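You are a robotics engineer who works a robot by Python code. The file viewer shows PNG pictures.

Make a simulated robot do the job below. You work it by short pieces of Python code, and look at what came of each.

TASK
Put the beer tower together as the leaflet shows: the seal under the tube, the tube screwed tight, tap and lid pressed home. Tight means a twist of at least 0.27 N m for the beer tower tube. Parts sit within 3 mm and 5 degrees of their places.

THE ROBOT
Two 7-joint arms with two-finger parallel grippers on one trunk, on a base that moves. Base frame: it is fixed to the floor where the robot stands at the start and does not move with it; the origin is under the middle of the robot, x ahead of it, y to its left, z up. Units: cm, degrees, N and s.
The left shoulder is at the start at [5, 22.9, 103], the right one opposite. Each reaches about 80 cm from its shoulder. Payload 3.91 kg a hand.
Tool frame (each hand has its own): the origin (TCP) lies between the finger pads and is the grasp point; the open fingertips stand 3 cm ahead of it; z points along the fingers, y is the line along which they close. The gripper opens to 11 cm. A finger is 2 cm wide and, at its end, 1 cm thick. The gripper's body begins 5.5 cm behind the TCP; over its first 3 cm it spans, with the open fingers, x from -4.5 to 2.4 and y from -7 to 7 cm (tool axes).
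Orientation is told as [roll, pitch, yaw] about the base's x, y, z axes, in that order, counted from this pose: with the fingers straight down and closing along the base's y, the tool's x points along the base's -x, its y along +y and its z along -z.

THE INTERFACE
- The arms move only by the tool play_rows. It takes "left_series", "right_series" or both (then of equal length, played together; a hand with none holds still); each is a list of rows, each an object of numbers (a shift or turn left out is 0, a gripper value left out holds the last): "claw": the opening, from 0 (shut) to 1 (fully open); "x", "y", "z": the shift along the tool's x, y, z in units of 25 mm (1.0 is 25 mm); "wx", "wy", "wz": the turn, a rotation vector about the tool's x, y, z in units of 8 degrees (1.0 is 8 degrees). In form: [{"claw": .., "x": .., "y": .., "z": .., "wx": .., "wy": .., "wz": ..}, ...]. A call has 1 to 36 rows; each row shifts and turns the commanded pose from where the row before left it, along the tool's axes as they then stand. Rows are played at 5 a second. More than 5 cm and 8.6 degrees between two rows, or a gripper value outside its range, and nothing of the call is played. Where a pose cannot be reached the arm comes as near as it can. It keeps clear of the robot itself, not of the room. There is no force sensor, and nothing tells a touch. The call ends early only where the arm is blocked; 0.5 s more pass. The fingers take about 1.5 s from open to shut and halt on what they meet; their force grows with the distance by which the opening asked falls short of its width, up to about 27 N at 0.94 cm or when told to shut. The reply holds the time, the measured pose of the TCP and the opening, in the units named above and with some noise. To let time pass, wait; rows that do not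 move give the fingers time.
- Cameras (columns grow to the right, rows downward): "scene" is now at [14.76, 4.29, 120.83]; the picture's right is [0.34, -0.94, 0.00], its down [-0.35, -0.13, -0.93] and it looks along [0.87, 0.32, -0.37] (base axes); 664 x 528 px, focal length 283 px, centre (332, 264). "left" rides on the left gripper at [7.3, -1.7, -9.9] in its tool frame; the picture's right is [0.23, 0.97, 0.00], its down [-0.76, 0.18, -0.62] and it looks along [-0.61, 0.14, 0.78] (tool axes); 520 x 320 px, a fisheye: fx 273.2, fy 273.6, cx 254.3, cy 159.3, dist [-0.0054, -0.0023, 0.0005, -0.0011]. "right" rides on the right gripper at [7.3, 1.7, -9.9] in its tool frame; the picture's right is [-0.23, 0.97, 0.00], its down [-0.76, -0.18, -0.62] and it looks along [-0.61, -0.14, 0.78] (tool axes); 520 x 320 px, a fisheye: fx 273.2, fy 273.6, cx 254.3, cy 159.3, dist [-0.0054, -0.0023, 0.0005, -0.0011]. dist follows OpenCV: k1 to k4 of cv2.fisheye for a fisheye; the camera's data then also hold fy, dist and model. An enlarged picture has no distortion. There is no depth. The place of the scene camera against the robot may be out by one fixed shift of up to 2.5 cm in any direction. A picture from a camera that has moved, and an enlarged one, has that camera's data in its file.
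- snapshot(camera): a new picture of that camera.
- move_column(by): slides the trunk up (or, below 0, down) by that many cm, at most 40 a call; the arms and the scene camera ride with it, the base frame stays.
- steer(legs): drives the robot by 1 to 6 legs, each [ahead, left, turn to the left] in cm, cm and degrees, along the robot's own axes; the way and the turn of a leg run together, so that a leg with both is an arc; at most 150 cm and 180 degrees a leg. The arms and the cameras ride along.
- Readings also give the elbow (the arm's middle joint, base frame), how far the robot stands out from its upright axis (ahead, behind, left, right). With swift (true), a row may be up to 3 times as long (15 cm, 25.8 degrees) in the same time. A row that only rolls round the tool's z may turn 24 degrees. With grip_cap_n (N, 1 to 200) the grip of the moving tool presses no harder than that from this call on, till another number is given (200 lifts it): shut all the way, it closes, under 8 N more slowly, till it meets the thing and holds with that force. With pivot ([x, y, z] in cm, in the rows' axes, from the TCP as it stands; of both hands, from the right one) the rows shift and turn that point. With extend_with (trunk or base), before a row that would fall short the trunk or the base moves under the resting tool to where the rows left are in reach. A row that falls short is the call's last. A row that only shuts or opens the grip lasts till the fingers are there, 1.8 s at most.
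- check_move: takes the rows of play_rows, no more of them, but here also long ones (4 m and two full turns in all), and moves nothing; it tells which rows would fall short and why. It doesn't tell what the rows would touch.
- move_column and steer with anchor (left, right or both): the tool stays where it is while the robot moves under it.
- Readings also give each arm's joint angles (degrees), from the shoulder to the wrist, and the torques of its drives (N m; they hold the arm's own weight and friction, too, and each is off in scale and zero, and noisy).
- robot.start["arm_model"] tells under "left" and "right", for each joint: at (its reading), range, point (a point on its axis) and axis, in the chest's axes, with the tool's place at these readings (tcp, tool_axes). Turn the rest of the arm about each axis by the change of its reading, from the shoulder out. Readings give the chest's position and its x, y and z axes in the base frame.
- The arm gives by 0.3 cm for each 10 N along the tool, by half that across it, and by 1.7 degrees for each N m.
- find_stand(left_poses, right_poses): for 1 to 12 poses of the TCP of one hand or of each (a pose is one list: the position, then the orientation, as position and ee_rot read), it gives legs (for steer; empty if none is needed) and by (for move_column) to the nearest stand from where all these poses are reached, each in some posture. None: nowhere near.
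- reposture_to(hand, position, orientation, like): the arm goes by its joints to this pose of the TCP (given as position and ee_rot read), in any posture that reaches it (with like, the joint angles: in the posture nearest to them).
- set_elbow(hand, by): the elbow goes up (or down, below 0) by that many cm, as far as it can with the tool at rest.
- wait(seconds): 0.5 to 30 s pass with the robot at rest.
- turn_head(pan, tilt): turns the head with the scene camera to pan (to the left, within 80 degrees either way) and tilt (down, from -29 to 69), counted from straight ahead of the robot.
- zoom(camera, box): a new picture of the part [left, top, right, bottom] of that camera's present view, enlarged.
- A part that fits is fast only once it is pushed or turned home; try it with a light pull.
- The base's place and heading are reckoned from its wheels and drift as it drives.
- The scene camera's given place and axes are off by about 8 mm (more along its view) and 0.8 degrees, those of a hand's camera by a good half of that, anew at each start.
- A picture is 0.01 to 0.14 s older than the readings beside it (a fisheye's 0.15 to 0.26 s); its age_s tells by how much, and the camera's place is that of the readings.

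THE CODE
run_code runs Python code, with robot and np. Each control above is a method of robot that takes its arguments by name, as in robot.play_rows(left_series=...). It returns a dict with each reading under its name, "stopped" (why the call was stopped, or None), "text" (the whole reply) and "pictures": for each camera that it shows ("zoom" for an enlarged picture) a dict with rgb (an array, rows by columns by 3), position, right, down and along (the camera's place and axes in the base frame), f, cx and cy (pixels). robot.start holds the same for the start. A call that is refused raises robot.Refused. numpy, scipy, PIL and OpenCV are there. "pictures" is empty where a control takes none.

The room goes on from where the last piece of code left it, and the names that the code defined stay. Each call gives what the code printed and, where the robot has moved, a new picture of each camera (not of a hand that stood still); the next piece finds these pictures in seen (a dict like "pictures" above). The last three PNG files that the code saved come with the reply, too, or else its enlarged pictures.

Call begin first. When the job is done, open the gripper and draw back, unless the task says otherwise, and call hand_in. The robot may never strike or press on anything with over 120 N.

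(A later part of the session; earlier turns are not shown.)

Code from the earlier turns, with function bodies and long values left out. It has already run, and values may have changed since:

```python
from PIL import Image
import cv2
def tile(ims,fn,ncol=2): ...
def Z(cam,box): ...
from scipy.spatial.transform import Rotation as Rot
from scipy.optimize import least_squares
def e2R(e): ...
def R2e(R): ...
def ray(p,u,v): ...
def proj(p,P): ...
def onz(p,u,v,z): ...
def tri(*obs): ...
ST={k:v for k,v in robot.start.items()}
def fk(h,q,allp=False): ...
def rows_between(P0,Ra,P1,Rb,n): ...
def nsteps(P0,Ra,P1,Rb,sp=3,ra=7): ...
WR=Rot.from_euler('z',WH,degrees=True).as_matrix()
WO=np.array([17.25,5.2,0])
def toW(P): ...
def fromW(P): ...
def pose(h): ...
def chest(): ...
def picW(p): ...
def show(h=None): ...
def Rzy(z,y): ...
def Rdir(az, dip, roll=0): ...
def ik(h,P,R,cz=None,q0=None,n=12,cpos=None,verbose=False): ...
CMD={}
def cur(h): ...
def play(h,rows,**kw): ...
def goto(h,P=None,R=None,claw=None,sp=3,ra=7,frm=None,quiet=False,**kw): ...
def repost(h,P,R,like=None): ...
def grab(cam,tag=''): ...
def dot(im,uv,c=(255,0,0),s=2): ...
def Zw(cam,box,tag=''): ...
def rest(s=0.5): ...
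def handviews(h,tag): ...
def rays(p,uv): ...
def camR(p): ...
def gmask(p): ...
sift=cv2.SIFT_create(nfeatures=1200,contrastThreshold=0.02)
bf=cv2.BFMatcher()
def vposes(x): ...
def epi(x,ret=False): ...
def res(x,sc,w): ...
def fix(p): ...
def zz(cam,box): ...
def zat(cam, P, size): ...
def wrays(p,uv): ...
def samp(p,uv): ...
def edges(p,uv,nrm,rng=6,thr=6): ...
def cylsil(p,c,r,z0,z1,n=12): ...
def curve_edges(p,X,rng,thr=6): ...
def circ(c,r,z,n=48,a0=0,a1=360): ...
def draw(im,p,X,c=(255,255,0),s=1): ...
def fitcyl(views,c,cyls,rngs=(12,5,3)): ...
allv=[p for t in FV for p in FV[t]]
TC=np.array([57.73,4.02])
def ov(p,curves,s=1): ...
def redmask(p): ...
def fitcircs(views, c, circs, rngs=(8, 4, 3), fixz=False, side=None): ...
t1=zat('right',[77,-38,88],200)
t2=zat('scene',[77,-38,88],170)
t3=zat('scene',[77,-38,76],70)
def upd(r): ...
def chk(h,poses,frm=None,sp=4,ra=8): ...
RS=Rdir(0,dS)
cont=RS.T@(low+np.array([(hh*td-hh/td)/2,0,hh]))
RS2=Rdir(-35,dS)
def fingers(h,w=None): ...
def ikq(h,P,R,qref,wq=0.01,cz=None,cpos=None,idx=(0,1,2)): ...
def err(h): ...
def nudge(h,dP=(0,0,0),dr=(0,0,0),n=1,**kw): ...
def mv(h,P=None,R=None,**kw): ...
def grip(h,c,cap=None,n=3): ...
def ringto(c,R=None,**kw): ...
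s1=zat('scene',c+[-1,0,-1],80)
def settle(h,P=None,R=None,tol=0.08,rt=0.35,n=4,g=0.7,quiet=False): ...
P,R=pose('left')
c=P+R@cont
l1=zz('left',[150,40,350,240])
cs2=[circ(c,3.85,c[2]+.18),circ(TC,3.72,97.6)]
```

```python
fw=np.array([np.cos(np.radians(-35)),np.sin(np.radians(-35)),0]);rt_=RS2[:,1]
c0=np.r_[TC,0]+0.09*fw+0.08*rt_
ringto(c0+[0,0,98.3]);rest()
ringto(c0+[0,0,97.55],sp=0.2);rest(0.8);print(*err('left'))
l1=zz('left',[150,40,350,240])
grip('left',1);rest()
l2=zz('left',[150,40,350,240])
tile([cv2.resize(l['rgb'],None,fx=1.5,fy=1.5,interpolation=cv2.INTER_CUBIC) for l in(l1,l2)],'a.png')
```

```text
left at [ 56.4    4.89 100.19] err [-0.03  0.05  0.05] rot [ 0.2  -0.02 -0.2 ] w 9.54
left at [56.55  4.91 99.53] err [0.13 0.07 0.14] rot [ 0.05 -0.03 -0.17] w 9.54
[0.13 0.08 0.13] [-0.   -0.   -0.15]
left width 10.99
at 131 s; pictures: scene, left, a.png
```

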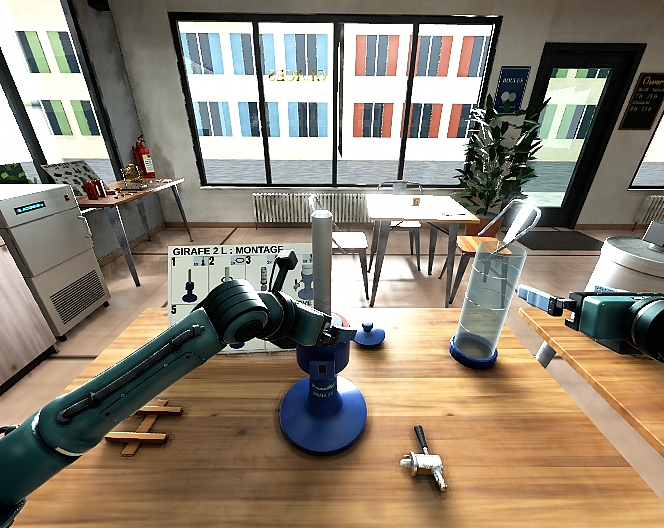

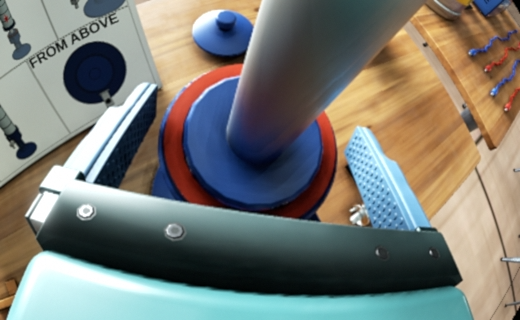

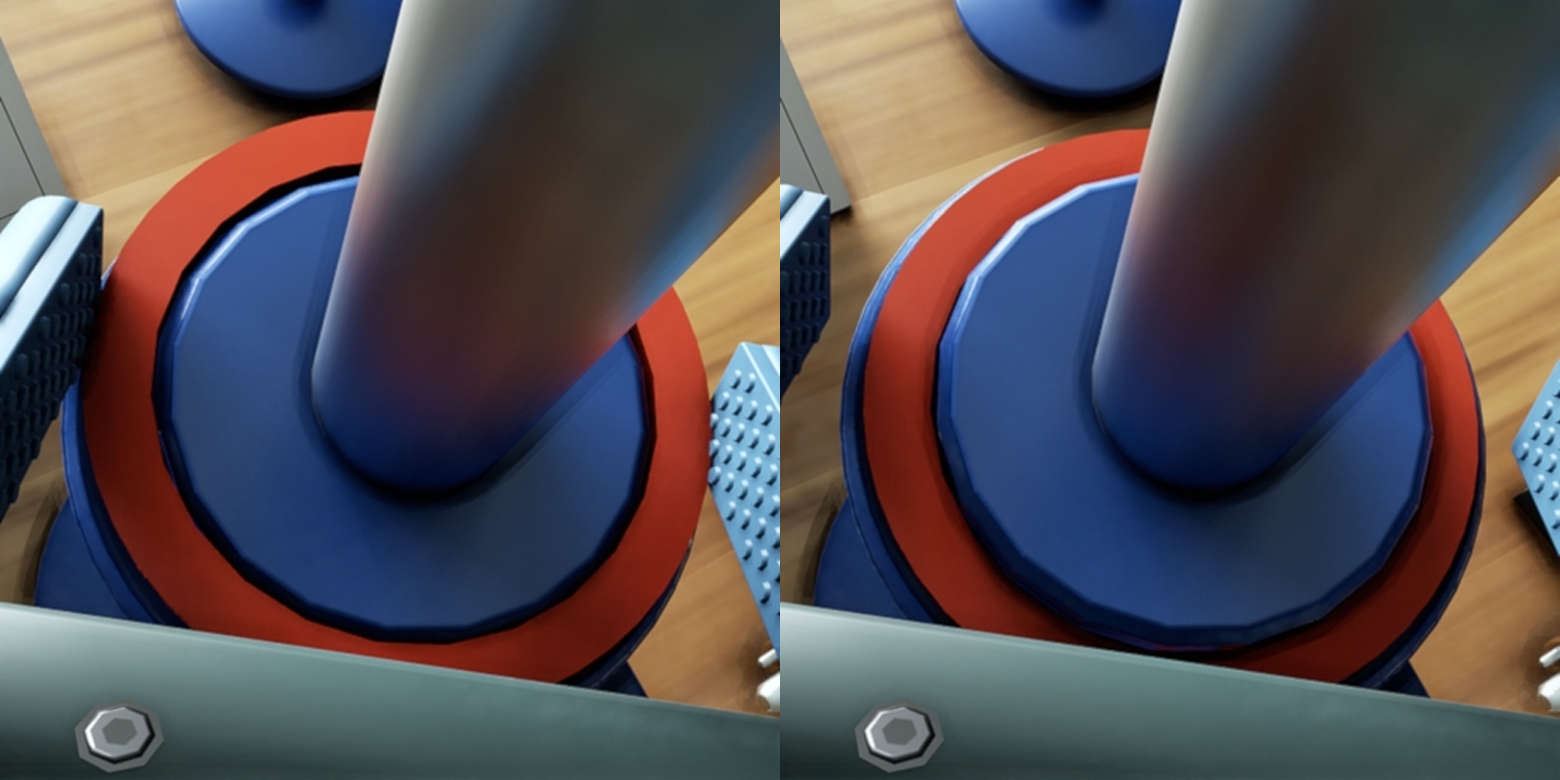

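```python
P0=CMD['left'][0]
mv('left',P0+[0,0,1.5],sp=1);mv('left',P0+[0,0,3]-14*fw,sp=2);rest(1)
a=zat('scene',[*TC,96],60);b=zat('left',[*TC,96],140)
cs2=[circ(TC,4.8,97.2),circ(TC,5.2,96.6)]
tv=[t1,t2,t3]+[p for p in allv if p['tag'] in('R0','R1','R2','R6','s-30_40','s0_25','s0_40')]
t4=zat('scene',[78,-38,88],170);tv.append(t4)
print(onz(t1,229,398,76.5))
xu=fitcyl(tv,onz(t1,229,398,76.5),[(4.7,80,102)],rngs=(10,5,3))
cu=[circ(xu,xu[2],105),circ(xu,5.8,74),circ(xu,5.8,76.5)]
tile([ov(a,cs2),ov(b,cs2),ov(t4,cu),ov(t1,cu)],'a.png')
```

```text
left at [ 56.42   4.94 100.95] err [-0.    0.1   0.06] rot [ 0.05 -0.03 -0.07] w 10.99
left at [ 44.83  12.95 102.19] err [-0.13  0.09 -0.2 ] rot [-0.   -0.   -0.15] w 10.99
[ 75.99 -36.63  76.5 ]
fit [ 76.16 -36.55   5.  ] n 245 med 0.032
at 135 s; pictures: scene, left, a.png
```

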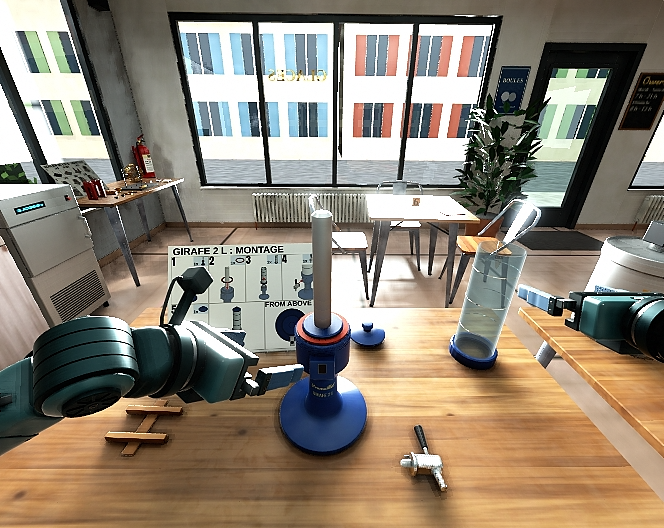

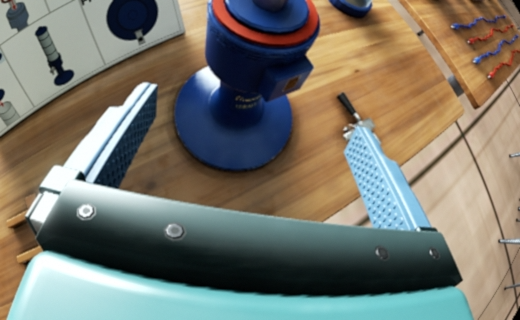

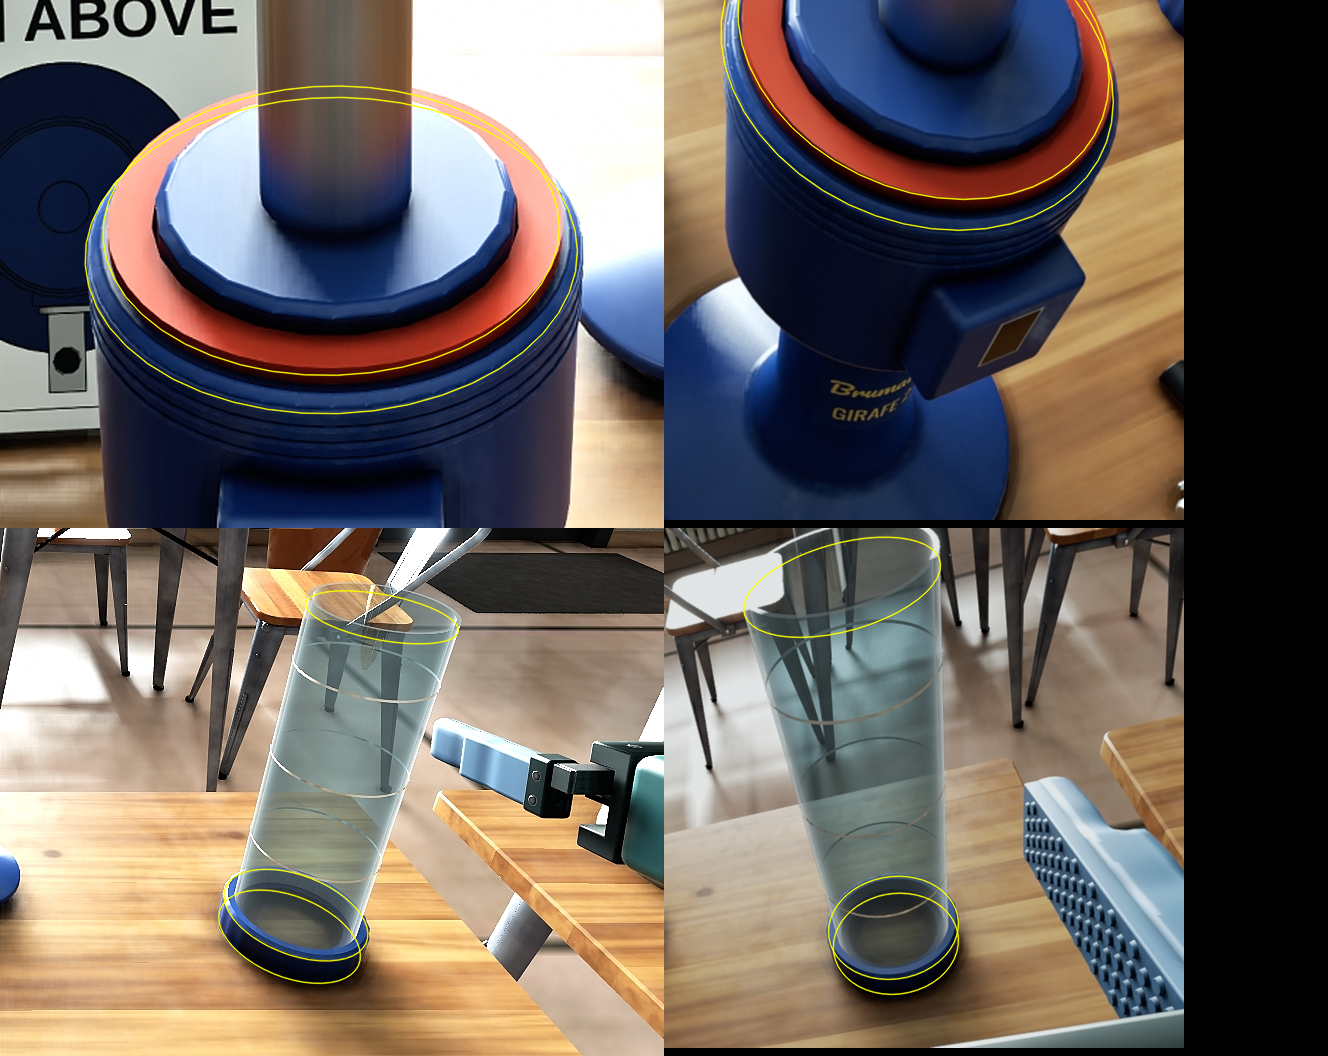

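```python
upd(robot.turn_head(pan=0,tilt=69));rest()
g=fix(grab('scene'));im=g['rgb'].copy()
for xx in(10,20,30): draw(im,g,[[xx,-40,74],[xx,40,74]])
Image.fromarray(im).save('a.png')
for dx in(10,14):
    cp=[dx,0,122];print('dx',dx)
    ikq('right',[*TC,125],Rdir(0,90),[90,40,-60,70,60,-90,-90],cpos=cp,wq=.002)
    ikq('right',[*TC,141],Rdir(40,0),[70,40,-60,100,60,-50,-120],cpos=cp,wq=.002)
    ikq('right',[*TC,115],Rdir(40,0),[40,40,-60,100,60,-50,-120],cpos=cp,wq=.002)
    ikq('right',[75,-36.5,94],Rdir(0,0),[20,20,-20,80,0,20,-90],cpos=cp,wq=.002)
    ikq('left',[*TC,83.5],Rdir(-60,5),[20,30,-40,80,0,20,-90],cpos=cp,wq=.002)
    ikq('right',[84,-8,78],Rdir(10,45),[20,20,-20,80,0,20,-90],cpos=[dx,0,100],wq=.002)
```

```text
dx 10
  ik err 0.00 [ 106.   -2.  -69.   59.   94. -115. -115.] elbow [ 45. -20. 131.]
  ik err 0.00 [  91.   22.  -53.  113.   38.  -63. -128.] elbow [ 44. -33. 124.]
  ik err 0.00 [  47.   26.  -60.  123.   -3.  -46. -126.] elbow [ 37. -35. 103.]
  ik err 0.00 [  19.   25.   -8.   73.   18.    0. -172.] elbow [ 26. -36.  96.]
  ik err 0.00 [  15.   26.  -44.   79.  -41.   28. -114.] elbow [24. 35. 95.]
  ik err 0.00 [  60.   -4.  -24.   46.   11.  -59. -168.] elbow [ 43. -20.  86.]
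dx 14
  ik err 0.00 [ 106.    1.  -69.   71.   99. -115. -105.] elbow [ 49. -22. 131.]
  ik err 0.00 [  92.   22.  -52.  120.   37.  -70. -124.] elbow [ 48. -33. 125.]
  ik err 0.00 [  45.   27.  -62.  131.   -7.  -52. -125.] elbow [ 40. -35. 102.]
  ik err 0.00 [ 11.  32. -13.  83. -68.  -7. -78.] elbow [ 26. -39.  96.]
  ik err 0.00 [  10.   30.  -46.   87.  -37.   24. -118.] elbow [25. 37. 95.]
  ik err 0.00 [  51.   -1.  -24.   64.    9.  -68. -166.] elbow [ 44. -21.  82.]
at 137 s; pictures: scene, a.png
```

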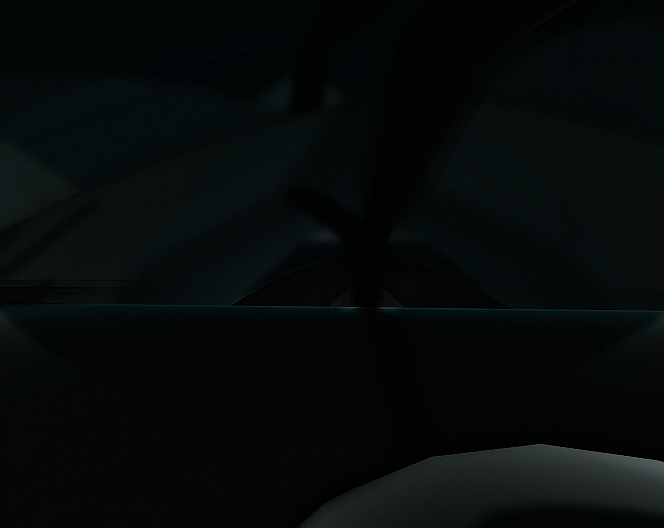

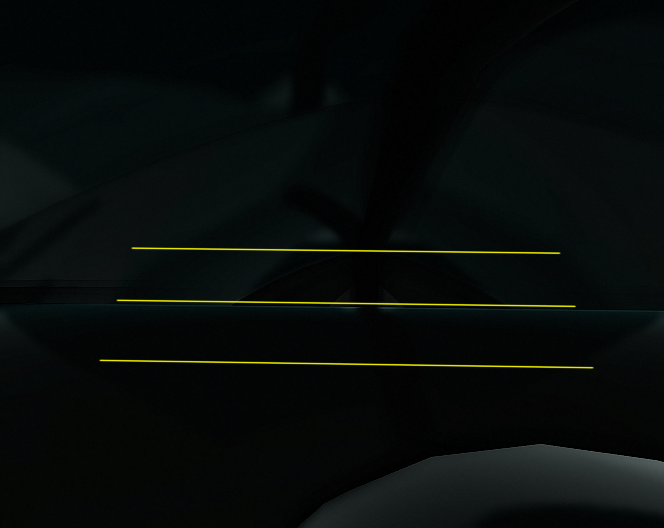

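```python
upd(robot.turn_head(pan=0,tilt=35))
mv('left',[46,26,104],Rdir(-30,30))
CMD['right']=pose('right')
chk('right',[([46,-24,104],Rdir(20,45)),([40,-22,100],Rdir(25,95))])
mv('right',[46,-24,104],Rdir(20,45));mv('right',[40,-22,100],Rdir(25,95));rest(1);show()
g=fix(grab('right'));im=cv2.resize(g['rgb'],None,fx=2,fy=2)
for xx in(15,20,25,30,35): draw(im,g,np.c_[np.full(20,xx),np.linspace(-40,30,20),np.full(20,74)],s=2)
Image.fromarray(im).save('a.png')
```

```text
left at [ 46.3   26.16 104.02] err [0.3  0.16 0.02] rot [ 0.11 -0.41 -0.03] w 10.99
every row is in reach
right at [ 46.1  -23.73 104.02] err [0.1  0.27 0.02] rot [ 0.07 -0.19 -0.25] w 11.01
right at [ 40.07 -21.78 100.2 ] err [0.07 0.22 0.2 ] rot [ 0.45 -0.01 -0.28] w 11.01
left P [ 46.28  26.13 103.98] x [ 0.43 -0.25  0.87] y [-0.5  -0.86 -0.01] z [ 0.75 -0.43 -0.5 ] w 10.99 
   q [28.6, 83.0, -28.6, 130.1, 65.6, -36.0, -157.5] tq [6.06, 8.42, 5.98, 0.47, -0.2, 0.88, 0.0] el [  8.89  53.54 111.69]
right P [ 40.08 -21.74 100.19] x [ 0.9   0.42 -0.09] y [ 0.42 -0.91 -0.01] z [-0.08 -0.03 -1.  ] w 11.01 
   q [122.6, 47.8, -122.0, 113.4, 110.3, -79.8, -147.9] tq [10.82, -2.44, 5.35, -1.68, 0.1, -0.03, -0.09] el [ 24.24 -44.92 126.01]
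   t 144.5 chest [  0.06  -0.14 114.82] base [17.38, 4.98, 16.4]
at 144 s; pictures: scene, right, left, a.png
```

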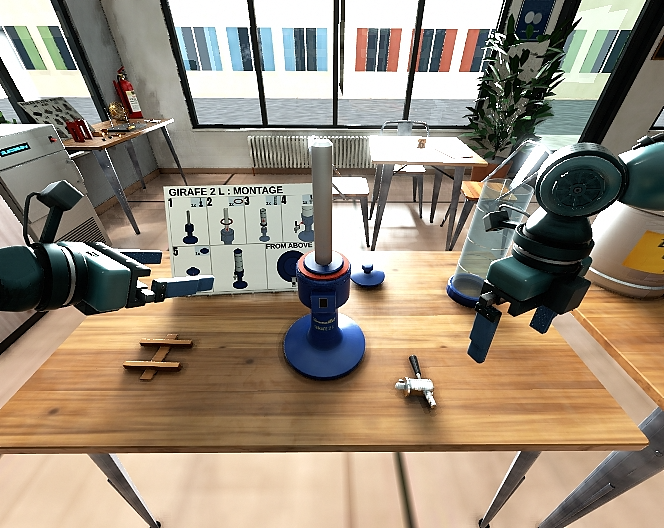

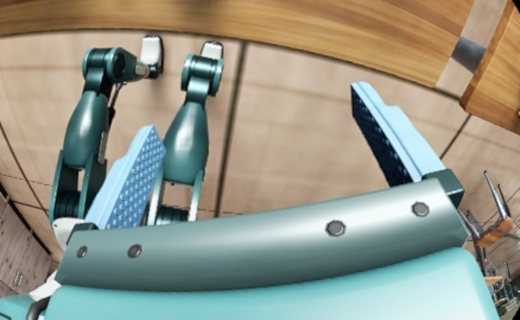

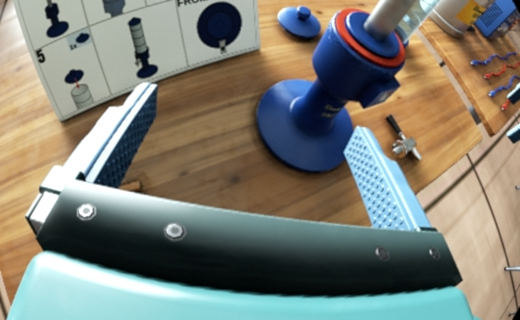

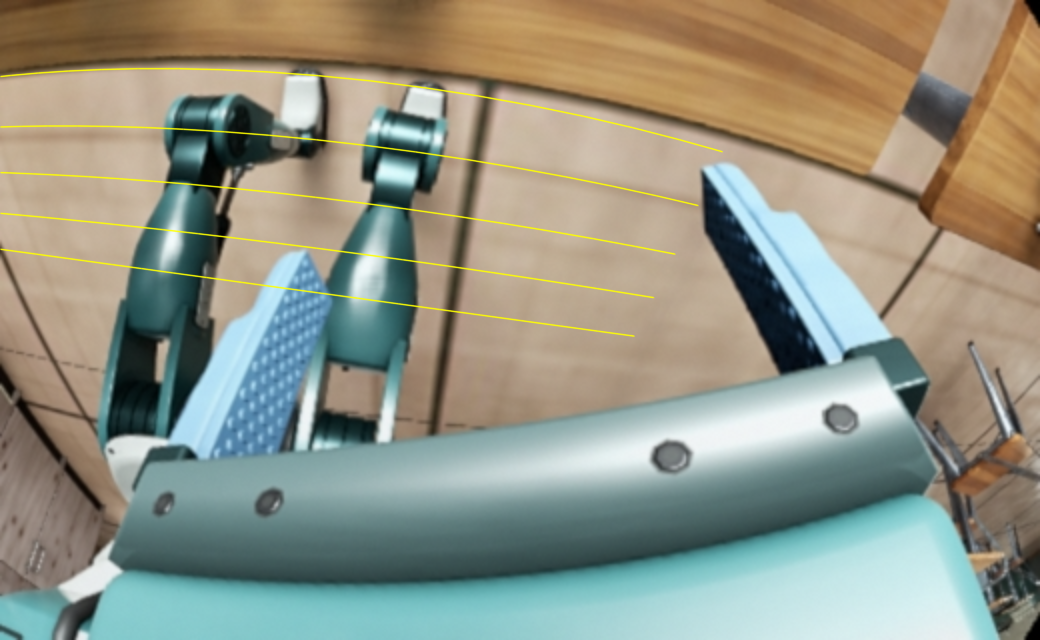

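```python
mv('right',[46,-28,102],Rdir(15,20));show('right')
r=upd(robot.steer(legs=[[12,0,0]]));rest(1.5);show()
for h in('left','right'): CMD[h]=pose(h)
```

```text
right at [ 46.03 -27.86 101.99] err [ 0.03  0.14 -0.01] rot [ 0.01  0.11 -0.36] w 11.01
right P [ 46.03 -27.86 101.99] x [0.33 0.09 0.94] y [ 0.25 -0.97 -0.  ] z [ 0.91  0.24 -0.34] w 11.01 
   q [107.6, 86.9, -122.8, 136.6, 8.5, -35.5, -99.1] tq [5.71, -2.48, 5.32, 1.08, -0.59, 0.19, -0.07] el [  8.37 -53.82 114.68]
   t 147.0 chest [ -0.06  -0.22 114.82] base [17.38, 4.98, 16.4]
left P [ 58.33  26.02 103.99] x [ 0.42 -0.25  0.87] y [-0.5  -0.86 -0.01] z [ 0.75 -0.44 -0.49] w 10.99 
   q [28.7, 83.0, -28.6, 130.1, 65.7, -36.1, -157.6] tq [6.14, 8.35, 5.93, 0.5, -0.2, 0.87, -0.01] el [ 20.81  53.17 111.21]
right P [ 57.95 -28.07 102.22] x [0.33 0.09 0.94] y [ 0.25 -0.97  0.  ] z [ 0.91  0.24 -0.34] w 11.01 
   q [107.7, 86.8, -122.8, 136.6, 8.7, -35.6, -99.2] tq [5.97, -2.79, 5.47, 0.77, -0.48, 0.14, -0.09] el [ 20.62 -54.06 114.83]
   t 150.0 chest [ 11.87  -0.2  114.7 ] base [28.93, 8.41, 16.7]
at 150 s; pictures: scene, right, left
```

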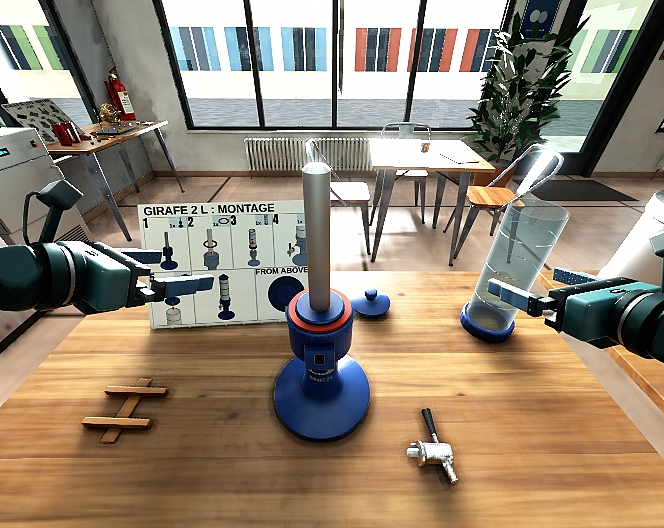

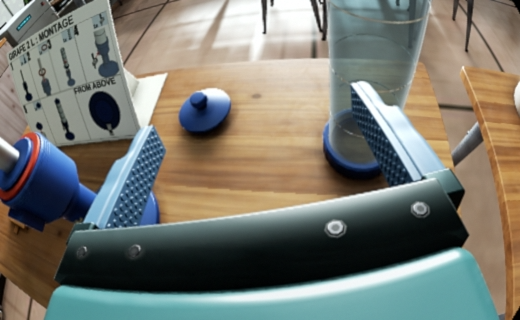

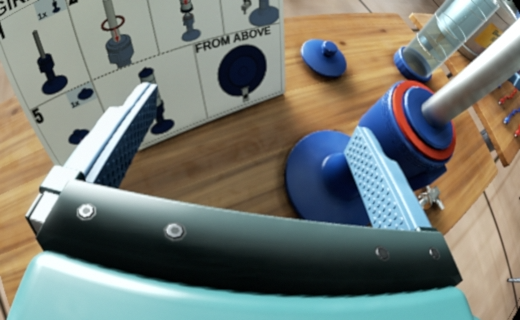

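```python
def feats(p):
    p['mask']=gmask(p);g=cv2.cvtColor(p['rgb'],cv2.COLOR_RGB2GRAY)
    k,d=sift.detectAndCompute(g,p['mask']);p['kp']=np.array([q.pt for q in k]).reshape(-1,2);p['de']=d;return p
REF=[p for p in allv if len(p['kp'])>500]
def reloc(new,apply=True):
    global WR,WO
    O1=[];D1=[];O2=[];D2=[];NI=[]
    for ni,p in enumerate(new):
        feats(p)
        if len(p['kp'])<10: continue
        for q in REF:
            m=[(a.queryIdx,a.trainIdx) for a,b in bf.knnMatch(p['de'],q['de'],k=2) if a.distance<0.65*b.distance]
            if len(m)<6: continue
            m=np.array(m);d1=wrays(p,p['kp'][m[:,0]]+.25);d2=wrays(q,q['kp'][m[:,1]]+.25);b=q['position']-p['position']
            n=np.cross(d1,d2);dist=np.abs(n@b)/np.linalg.norm(n,axis=1);t1=np.einsum('ij,ij->i',np.cross(b,d2),n)/np.sum(n*n,1)
            ok=np.where((t1>10)&(t1<110)&(dist<2))[0][:25]
            if len(ok)>=5: D1+=list(d1[ok]);D2+=list(d2[ok]);O1+=[p['position']]*len(ok);O2+=[q['position']]*len(ok);NI+=[ni]*len(ok)
    O1,D1,O2,D2=map(np.array,(O1,D1,O2,D2));c=np.r_[TC,95]
    def e(x):
        R=Rot.from_rotvec(np.radians(x[3:])).as_matrix();o=(O1-c)@R.T+c+x[:3];d1=D1@R.T;b=O2-o
        return np.einsum('ij,ij->i',np.cross(d1,D2),b)/np.sqrt(np.sum(np.cross(b,d1)**2,1)+np.sum(np.cross(b,D2)**2,1))*500
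    x=np.zeros(6)
    for sc in(5,1.5,.7):
        x=least_squares(lambda x:np.r_[np.sign(e(x))*sc*np.sqrt(np.log1p((e(x)/sc)**2)),x[2]*30,x[3:5]*100],x).x
    print('reloc n',len(O1),np.bincount(NI),'x',x,'med',np.median(np.abs(e(x))).round(2))
    if apply:
        R=Rot.from_euler('z',x[5],degrees=True).as_matrix();t=c-R@c+np.r_[x[:2],0]
        WR=WR@R.T;WO=WO-WR@t
        for h in CMD: CMD[h]=(R@CMD[h][0]+t,R@CMD[h][1])
    return x
def newviews():
    return [zz('left',[40,0,240,200]),zz('left',[160,0,360,200]),zz('right',[0,0,200,200]),zz('scene',[80,130,340,390])]
x_=reloc(newviews())
nv=[zat('scene',[*TC,105],200),zat('left',[*TC,100],200),zat('right',[*TC,98],160)]
for p in nv: p['mask']=gmask(p)
fitcyl(nv,TC,[(1.6,99,116),(5.2,91,95)],rngs=(6,4,3))
show()
```

```text
reloc n 2330 [620 604 476 630] x [-0.11  0.09 -0.04  0.    0.   -0.32] med 0.37
fit [57.79  4.    1.58  5.18] n 96 med 0.016
left P [ 58.35  26.11 103.99] x [ 0.42 -0.26  0.87] y [-0.51 -0.86 -0.01] z [ 0.75 -0.44 -0.49] w 10.99 
   q [28.7, 83.0, -28.6, 130.1, 65.7, -36.1, -157.6] tq [6.14, 8.35, 5.93, 0.5, -0.2, 0.87, -0.01] el [ 20.98  53.47 111.21]
right P [ 57.67 -27.98 102.22] x [0.33 0.08 0.94] y [ 0.25 -0.97  0.  ] z [ 0.91  0.23 -0.34] w 11.01 
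   q [107.7, 86.8, -122.8, 136.6, 8.7, -35.6, -99.2] tq [5.97, -2.79, 5.47, 0.77, -0.48, 0.14, -0.09] el [ 20.18 -53.76 114.83]
   t 150.0 chest [ 11.75   0.15 114.7 ] base [28.93, 8.41, 16.7]
at 150 s; pictures: 311_zoom.png, 313_zoom.png, 315_zoom.png
```

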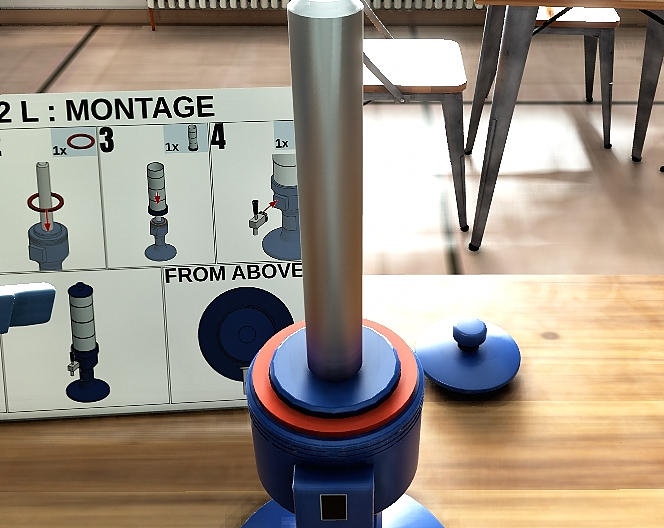

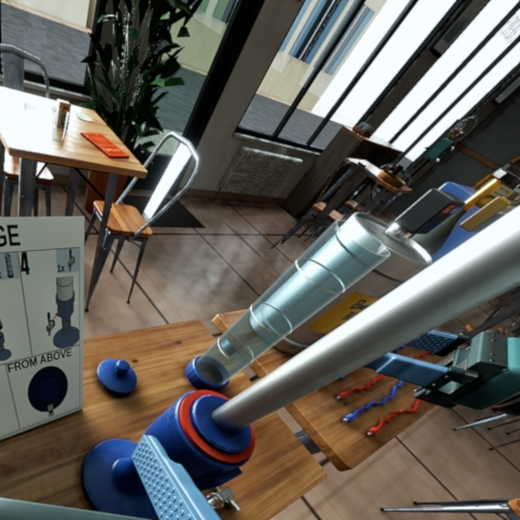

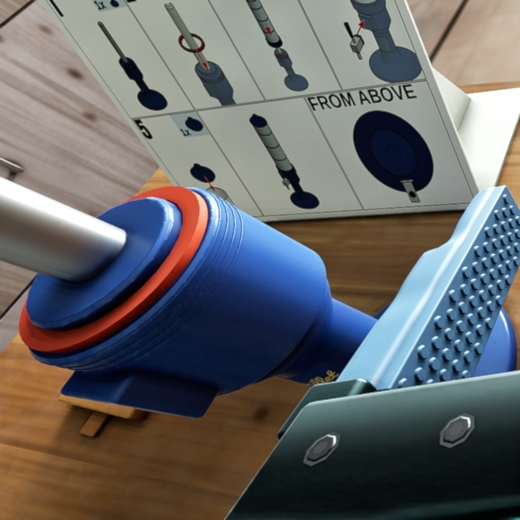

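```python
TC=np.array([57.75,4.01]);TU=np.array([76.16,-36.55])
RT=Rdir(8,0);PT=np.r_[TU,93]-RT[:,2]*0.8
mv('right',PT-RT[:,2]*12+[0,0,3],RT);show('right')
r=upd(robot.set_elbow(hand='right',by=-15));show('right')
RM=Rdir(55,0);PM=np.r_[TC,114.6]-RM[:,2]*0.8
tpath=[(PT,RT),(PT+[0,0,20],RT),(np.array([62,-22,141]),Rdir(30,0)),(PM+[0,0,26.5],RM),(PM,RM)]
chk('right',tpath)
```

```text
right at [ 63.43 -38.44  96.02] err [-0.06 -0.11  0.02] rot [-0.17  0.11  0.53] w 11.01
right P [ 63.43 -38.44  96.02] x [0. 0. 1.] y [ 0.15 -0.99  0.  ] z [ 0.99  0.15 -0.  ] w 11.01 
   q [86.9, 80.5, -123.8, 109.7, -64.7, -41.3, -32.4] tq [7.88, 0.89, 5.78, 0.89, -0.23, -0.68, -0.12] el [ 22.94 -52.93 113.21]
   t 151.4 chest [ 11.74   0.15 114.7 ] base [28.93, 8.41, 16.7]
right P [ 63.37 -38.45  96.03] x [0. 0. 1.] y [ 0.14 -0.99  0.  ] z [ 0.99  0.14 -0.  ] w 11.01 
   q [-9.0, 62.1, -7.4, 109.8, -55.0, -13.5, -66.5] tq [6.04, 10.12, 5.79, 3.1, -0.2, -0.45, -0.06] el [ 15.99 -50.13 100.07]
   t 154.5 chest [ 11.75   0.15 114.73] base [28.93, 8.41, 16.7]
every row is in reach
at 155 s; pictures: scene, right
```

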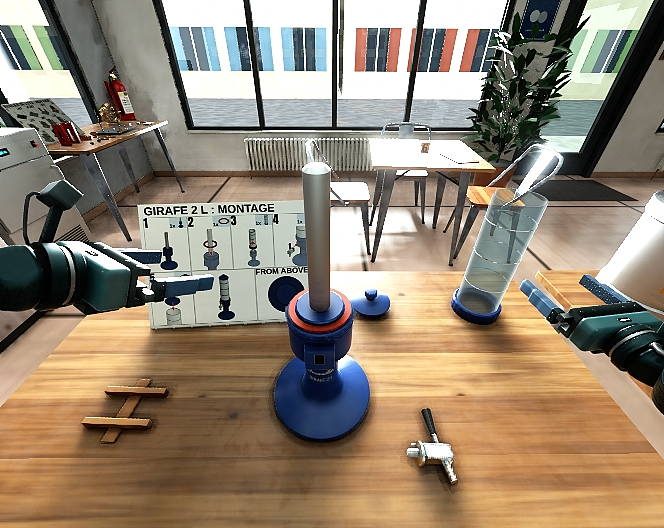

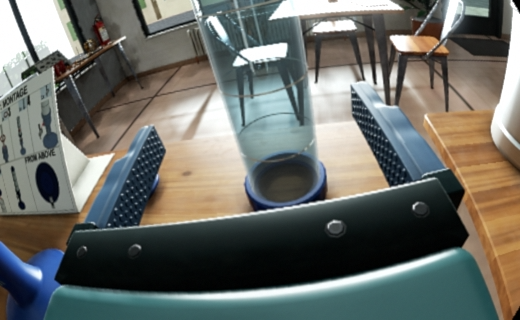

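```python
rest(1)
g=fix(grab('scene'));print('expected base px',proj(g,np.r_[TU,75.2]),'top',proj(g,np.r_[TU,106]))
print('now',onz(g,476,305,76),'before',onz(g,487,321,76))
a=zz('scene',[420,170,600,340]);b=zz('right',[170,0,400,230])
cu=[circ(TU,5,105.8),circ(TU,5.8,74),circ(TU,5.8,76.5)]
tile([ov(a,cu),ov(b,cu)],'a.png')
import os;print(sorted(os.listdir('.'))[-25:])
```

```text
expected base px [485.71 320.46] top [538.31 206.8 ]
now [ 80.87 -35.78  76.  ] before [ 75.23 -36.21  76.  ]
['.link', '.mark', '.new', '.shown', 'a.png', 'b.png', 'leaf.png', 'now.json', 'parts.png', 'pics', 'printed.txt']
at 156 s; pictures: scene, right, a.png
```

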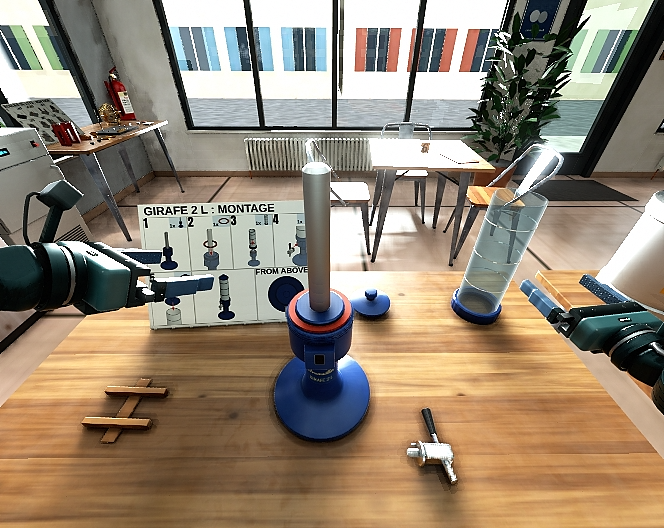

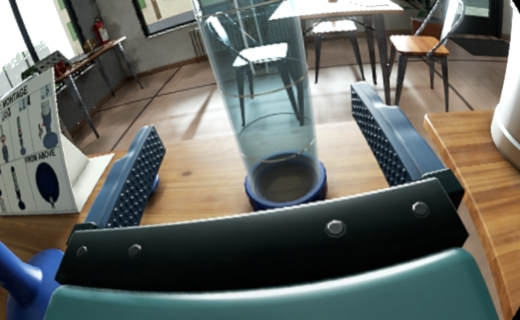

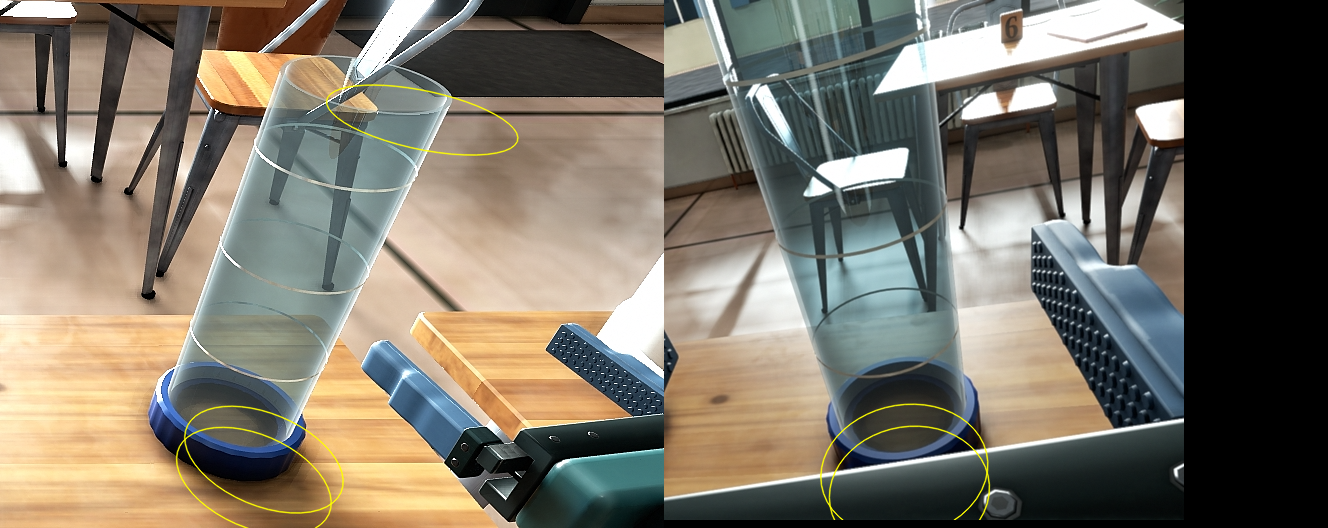

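```python
a['mask']=gmask(a);b['mask']=gmask(b);l=zat('left',[81,-36,90],130);l['mask']=gmask(l)
xu=fitcyl([a,b,l],[80.9,-35.8],[(5.0,80,102)],rngs=(14,6,3))
cu=[circ(xu,5,105.8),circ(xu,5.8,74),circ(xu,5.8,76.5)]+cylsil(a,xu,5,77,105.8)
tile([ov(a,cu),ov(b,cu[:3]),ov(l,cu[:3])],'a.png',2)
```

```text
fit [ 81.67 -36.16   4.96] n 65 med 0.027
at 156 s; pictures: a.png
```

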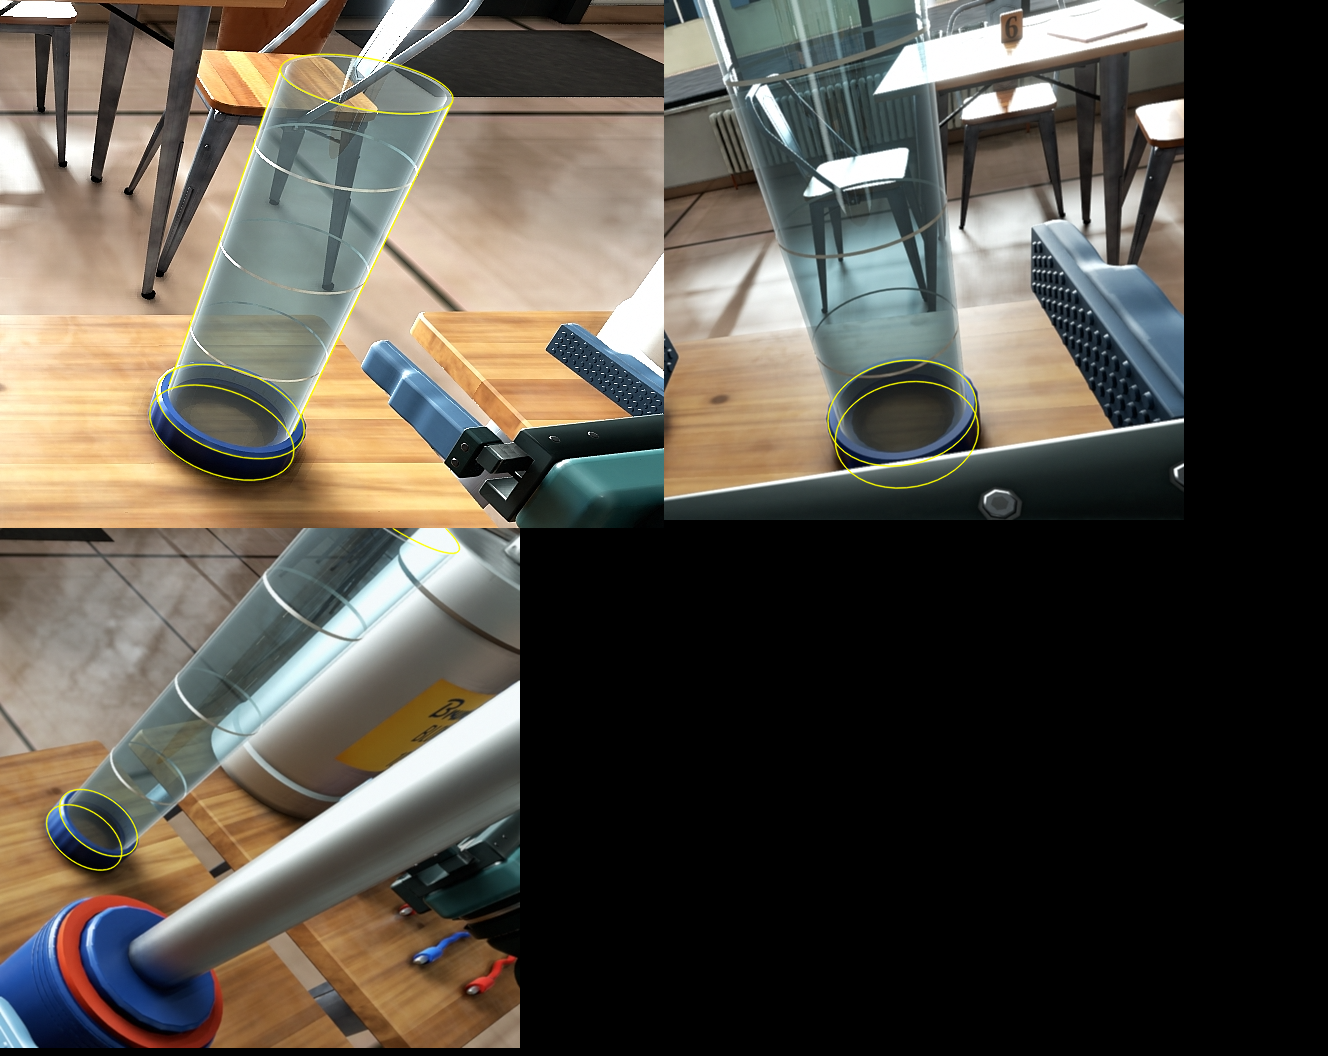

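```python
TU=xu[:2].copy();PT=np.r_[TU,93]-RT[:,2]*0.8
tpath[0]=(PT,RT);tpath[1]=(PT+[0,0,20],RT);chk('right',tpath)
mv('right',PT-RT[:,2]*9,sp=1.5);settle('right');show('right')
a=zz('scene',[420,170,600,340]);b=zz('right',[140,0,400,260]);l=zat('left',[81,-36,90],130)
for p in(a,b,l): p['mask']=gmask(p)
xu=fitcyl([a,b,l],TU,[(5.0,80,102)],rngs=(8,5,3))
cu=[circ(xu,5,105.8),circ(xu,5.8,74),circ(xu,5.8,76.5)]
tile([ov(a,cu+cylsil(a,xu,5,77,105.8)),ov(b,cylsil(b,xu,5,77,100)+fingers('right'))],'a.png',2)
```

```text
every row is in reach
right at [ 71.99 -37.3   92.84] err [ 0.03  0.22 -0.16] rot [-0.2   0.01  0.33] w 11.01
right settled 3 [ 72.01 -37.54  92.95] err [ 0.04 -0.01 -0.05] rot [ 0.17  0.1  -0.17] w 11.01
right P [ 72.01 -37.54  92.95] x [ 0. -0.  1.] y [ 0.14 -0.99 -0.  ] z [ 0.99  0.14 -0.  ] w 11.01 
   q [15.4, 50.0, -23.0, 90.4, -56.3, -6.9, -71.8] tq [9.02, 7.77, 5.48, 3.73, -0.06, -0.27, -0.11] el [ 23.81 -45.96  95.39]
   t 162.4 chest [ 11.75   0.15 114.72] base [28.93, 8.41, 16.7]
fit [ 81.58 -36.1    4.98] n 55 med 0.025
at 162 s; pictures: scene, right, a.png
```

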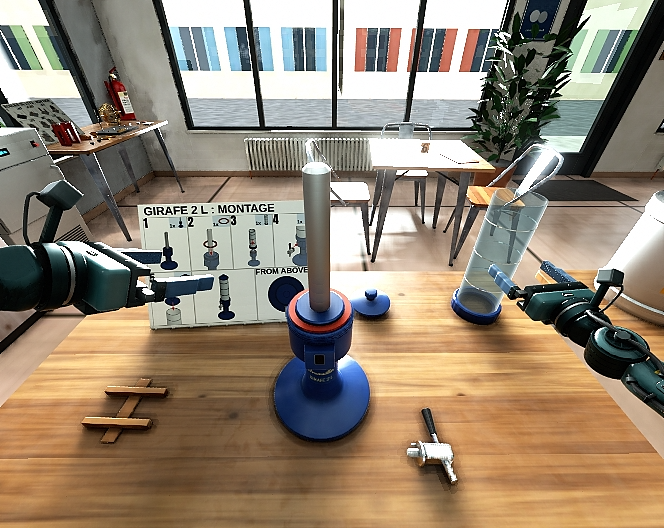

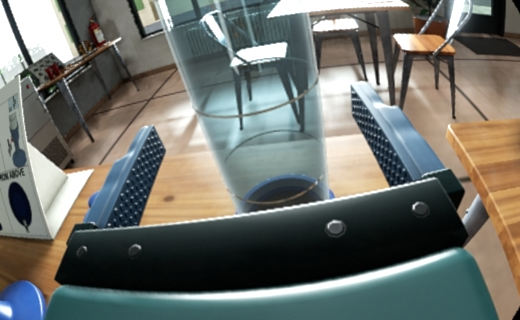

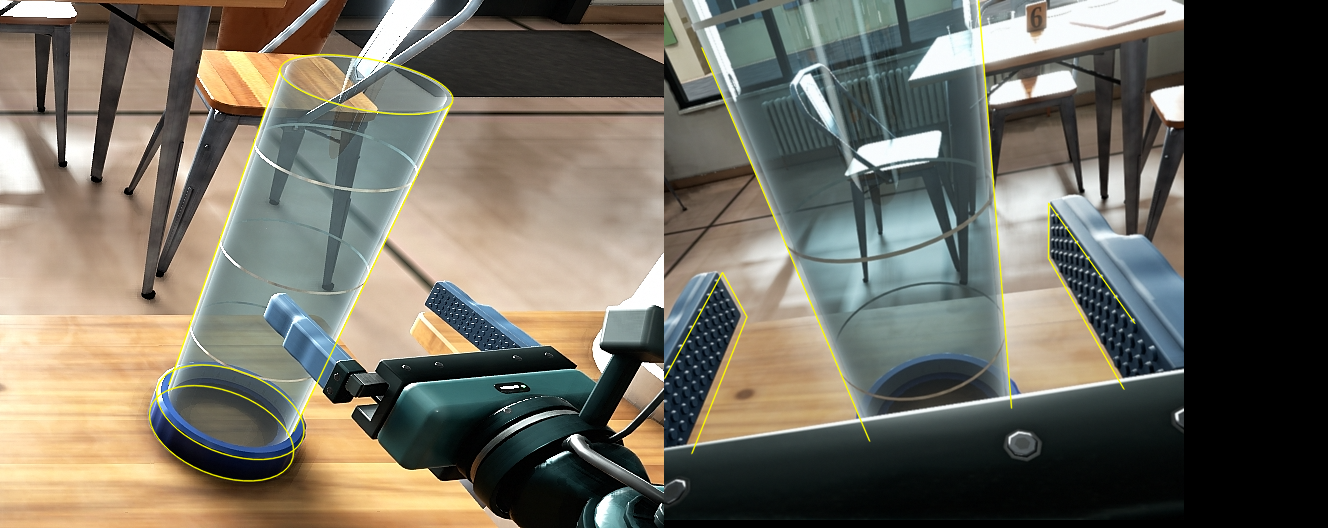

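```python
TU=np.array([81.6,-36.12]);PT=np.r_[TU,93]-RT[:,2]*0.8
mv('right',PT-RT[:,2]*4.5,sp=0.8);settle('right',n=2)
mv('right',PT,sp=0.6);settle('right',n=2);show('right')
a=zz('scene',[420,170,600,340]);l=zat('left',[81,-36,90],130)
for p in(a,l): p['mask']=gmask(p)
xu=fitcyl([a,l],TU,[(5.0,80,102)],rngs=(8,5,3))
cu=[circ(TU,5,105.8),circ(TU,5.8,74),circ(TU,5.8,76.5)]
tile([ov(a,cu+fingers('right')),ov(l,cu+fingers('right'))],'a.png',2)
```

```text
right at [ 76.17 -37.02  92.98] err [-0.18 -0.16 -0.02] rot [ 0.15  0.13 -0.17] w 11.01
right settled 2 [ 76.36 -36.7   92.85] err [ 0.01  0.16 -0.15] rot [ 0.18  0.09 -0.17] w 11.01
right at [ 80.82 -36.27  92.85] err [ 0.01 -0.04 -0.15] rot [ 0.18  0.09 -0.07] w 11.01
right settled 1 [ 80.75 -36.23  92.98] err [-0.06  0.   -0.02] rot [ 0.18  0.09 -0.07] w 11.01
right P [ 80.75 -36.23  92.98] x [ 0. -0.  1.] y [ 0.14 -0.99 -0.  ] z [ 0.99  0.14 -0.  ] w 11.01 
   q [32.9, 35.8, -25.1, 68.1, -60.9, 2.5, -76.5] tq [12.39, 5.34, 4.27, 4.61, 0.09, -0.19, -0.1] el [ 32.21 -40.13  94.42]
   t 172.0 chest [ 11.75   0.15 114.72] base [28.93, 8.41, 16.7]
fit [ 81.55 -36.06   5.  ] n 42 med 0.027
at 172 s; pictures: scene, right, a.png
```

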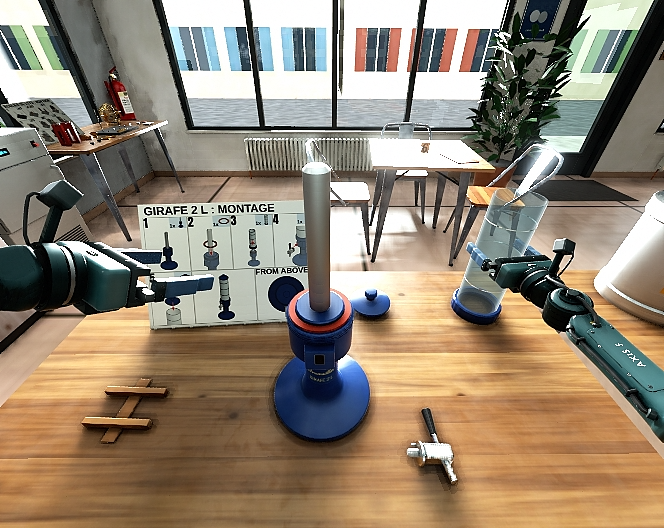

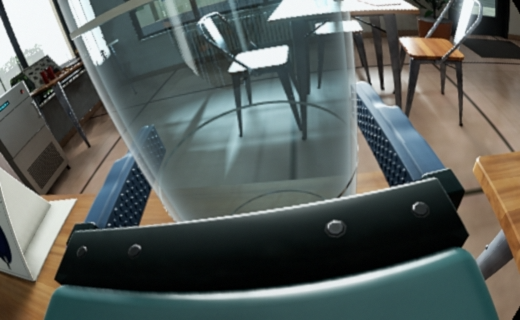

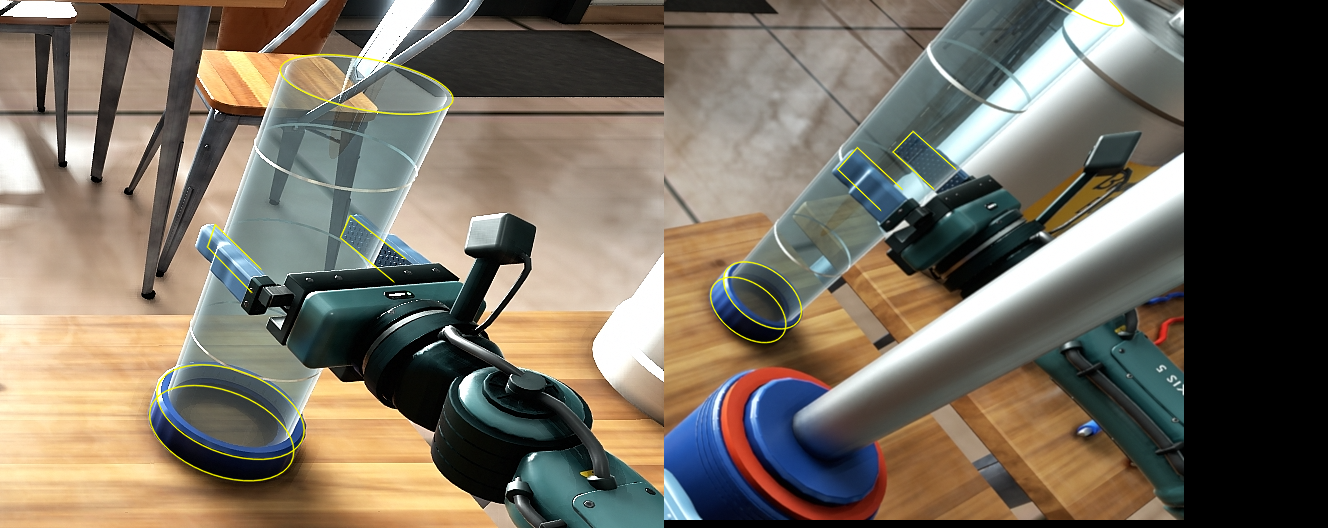

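```python
grip('right',0,cap=7);grip('right',0,cap=200);rest();show('right')
P,R=pose('right');tq0=np.array(ST['right_joint torques'])
GB=R.T@(np.r_[TU,74]-P);GA=R.T@np.array([0,0,1.]);print(GB,GA)
mv('right',PT+[0,0,4],sp=0.7);rest(1);show('right')
def tubecurves(B,A):
    A=A/np.linalg.norm(A);e1=np.cross(A,[1,0,0]);e1/=np.linalg.norm(e1);e2=np.cross(A,e1);t=np.linspace(0,2*np.pi,60)
    return [B+A*h+r*(np.outer(np.cos(t),e1)+np.outer(np.sin(t),e2)) for r,h in((5.8,0),(5.8,2.5),(5,31.8))]
P,R=pose('right');cu=tubecurves(P+R@GB,R@GA)
a=zz('scene',[420,150,600,330]);l=zat('left',[81,-36,92],130)
tile([ov(a,cu),ov(l,cu)],'a.png',2)
```

```text
right width 9.96
right width 9.97
right P [ 80.75 -36.22  92.98] x [ 0. -0.  1.] y [ 0.14 -0.99 -0.  ] z [ 0.99  0.14 -0.  ] w 9.97 
   q [32.9, 35.8, -25.1, 68.1, -60.9, 2.5, -76.5] tq [12.54, 6.1, 4.21, 4.55, 0.13, -0.22, -0.07] el [ 32.21 -40.13  94.42]
   t 175.2 chest [ 11.75   0.15 114.72] base [28.93, 8.41, 16.7]
[-18.98   0.08   0.88] [ 1. -0. -0.]
right at [ 80.81 -36.2   97.14] err [0.   0.03 0.14] rot [ 0.2   0.22 -0.07] w 9.97
right P [ 80.84 -36.15  97.13] x [ 0. -0.  1.] y [ 0.14 -0.99 -0.  ] z [ 0.99  0.14 -0.  ] w 9.97 
   q [42.7, 47.0, -44.6, 73.5, -50.0, -6.8, -70.4] tq [15.09, 6.71, 7.45, 4.07, -0.19, -0.51, -0.1] el [ 32.54 -44.67  99.51]
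   t 178.2 chest [ 11.78   0.13 114.72] base [28.93, 8.41, 16.7]
at 178 s; pictures: scene, right, a.png
```

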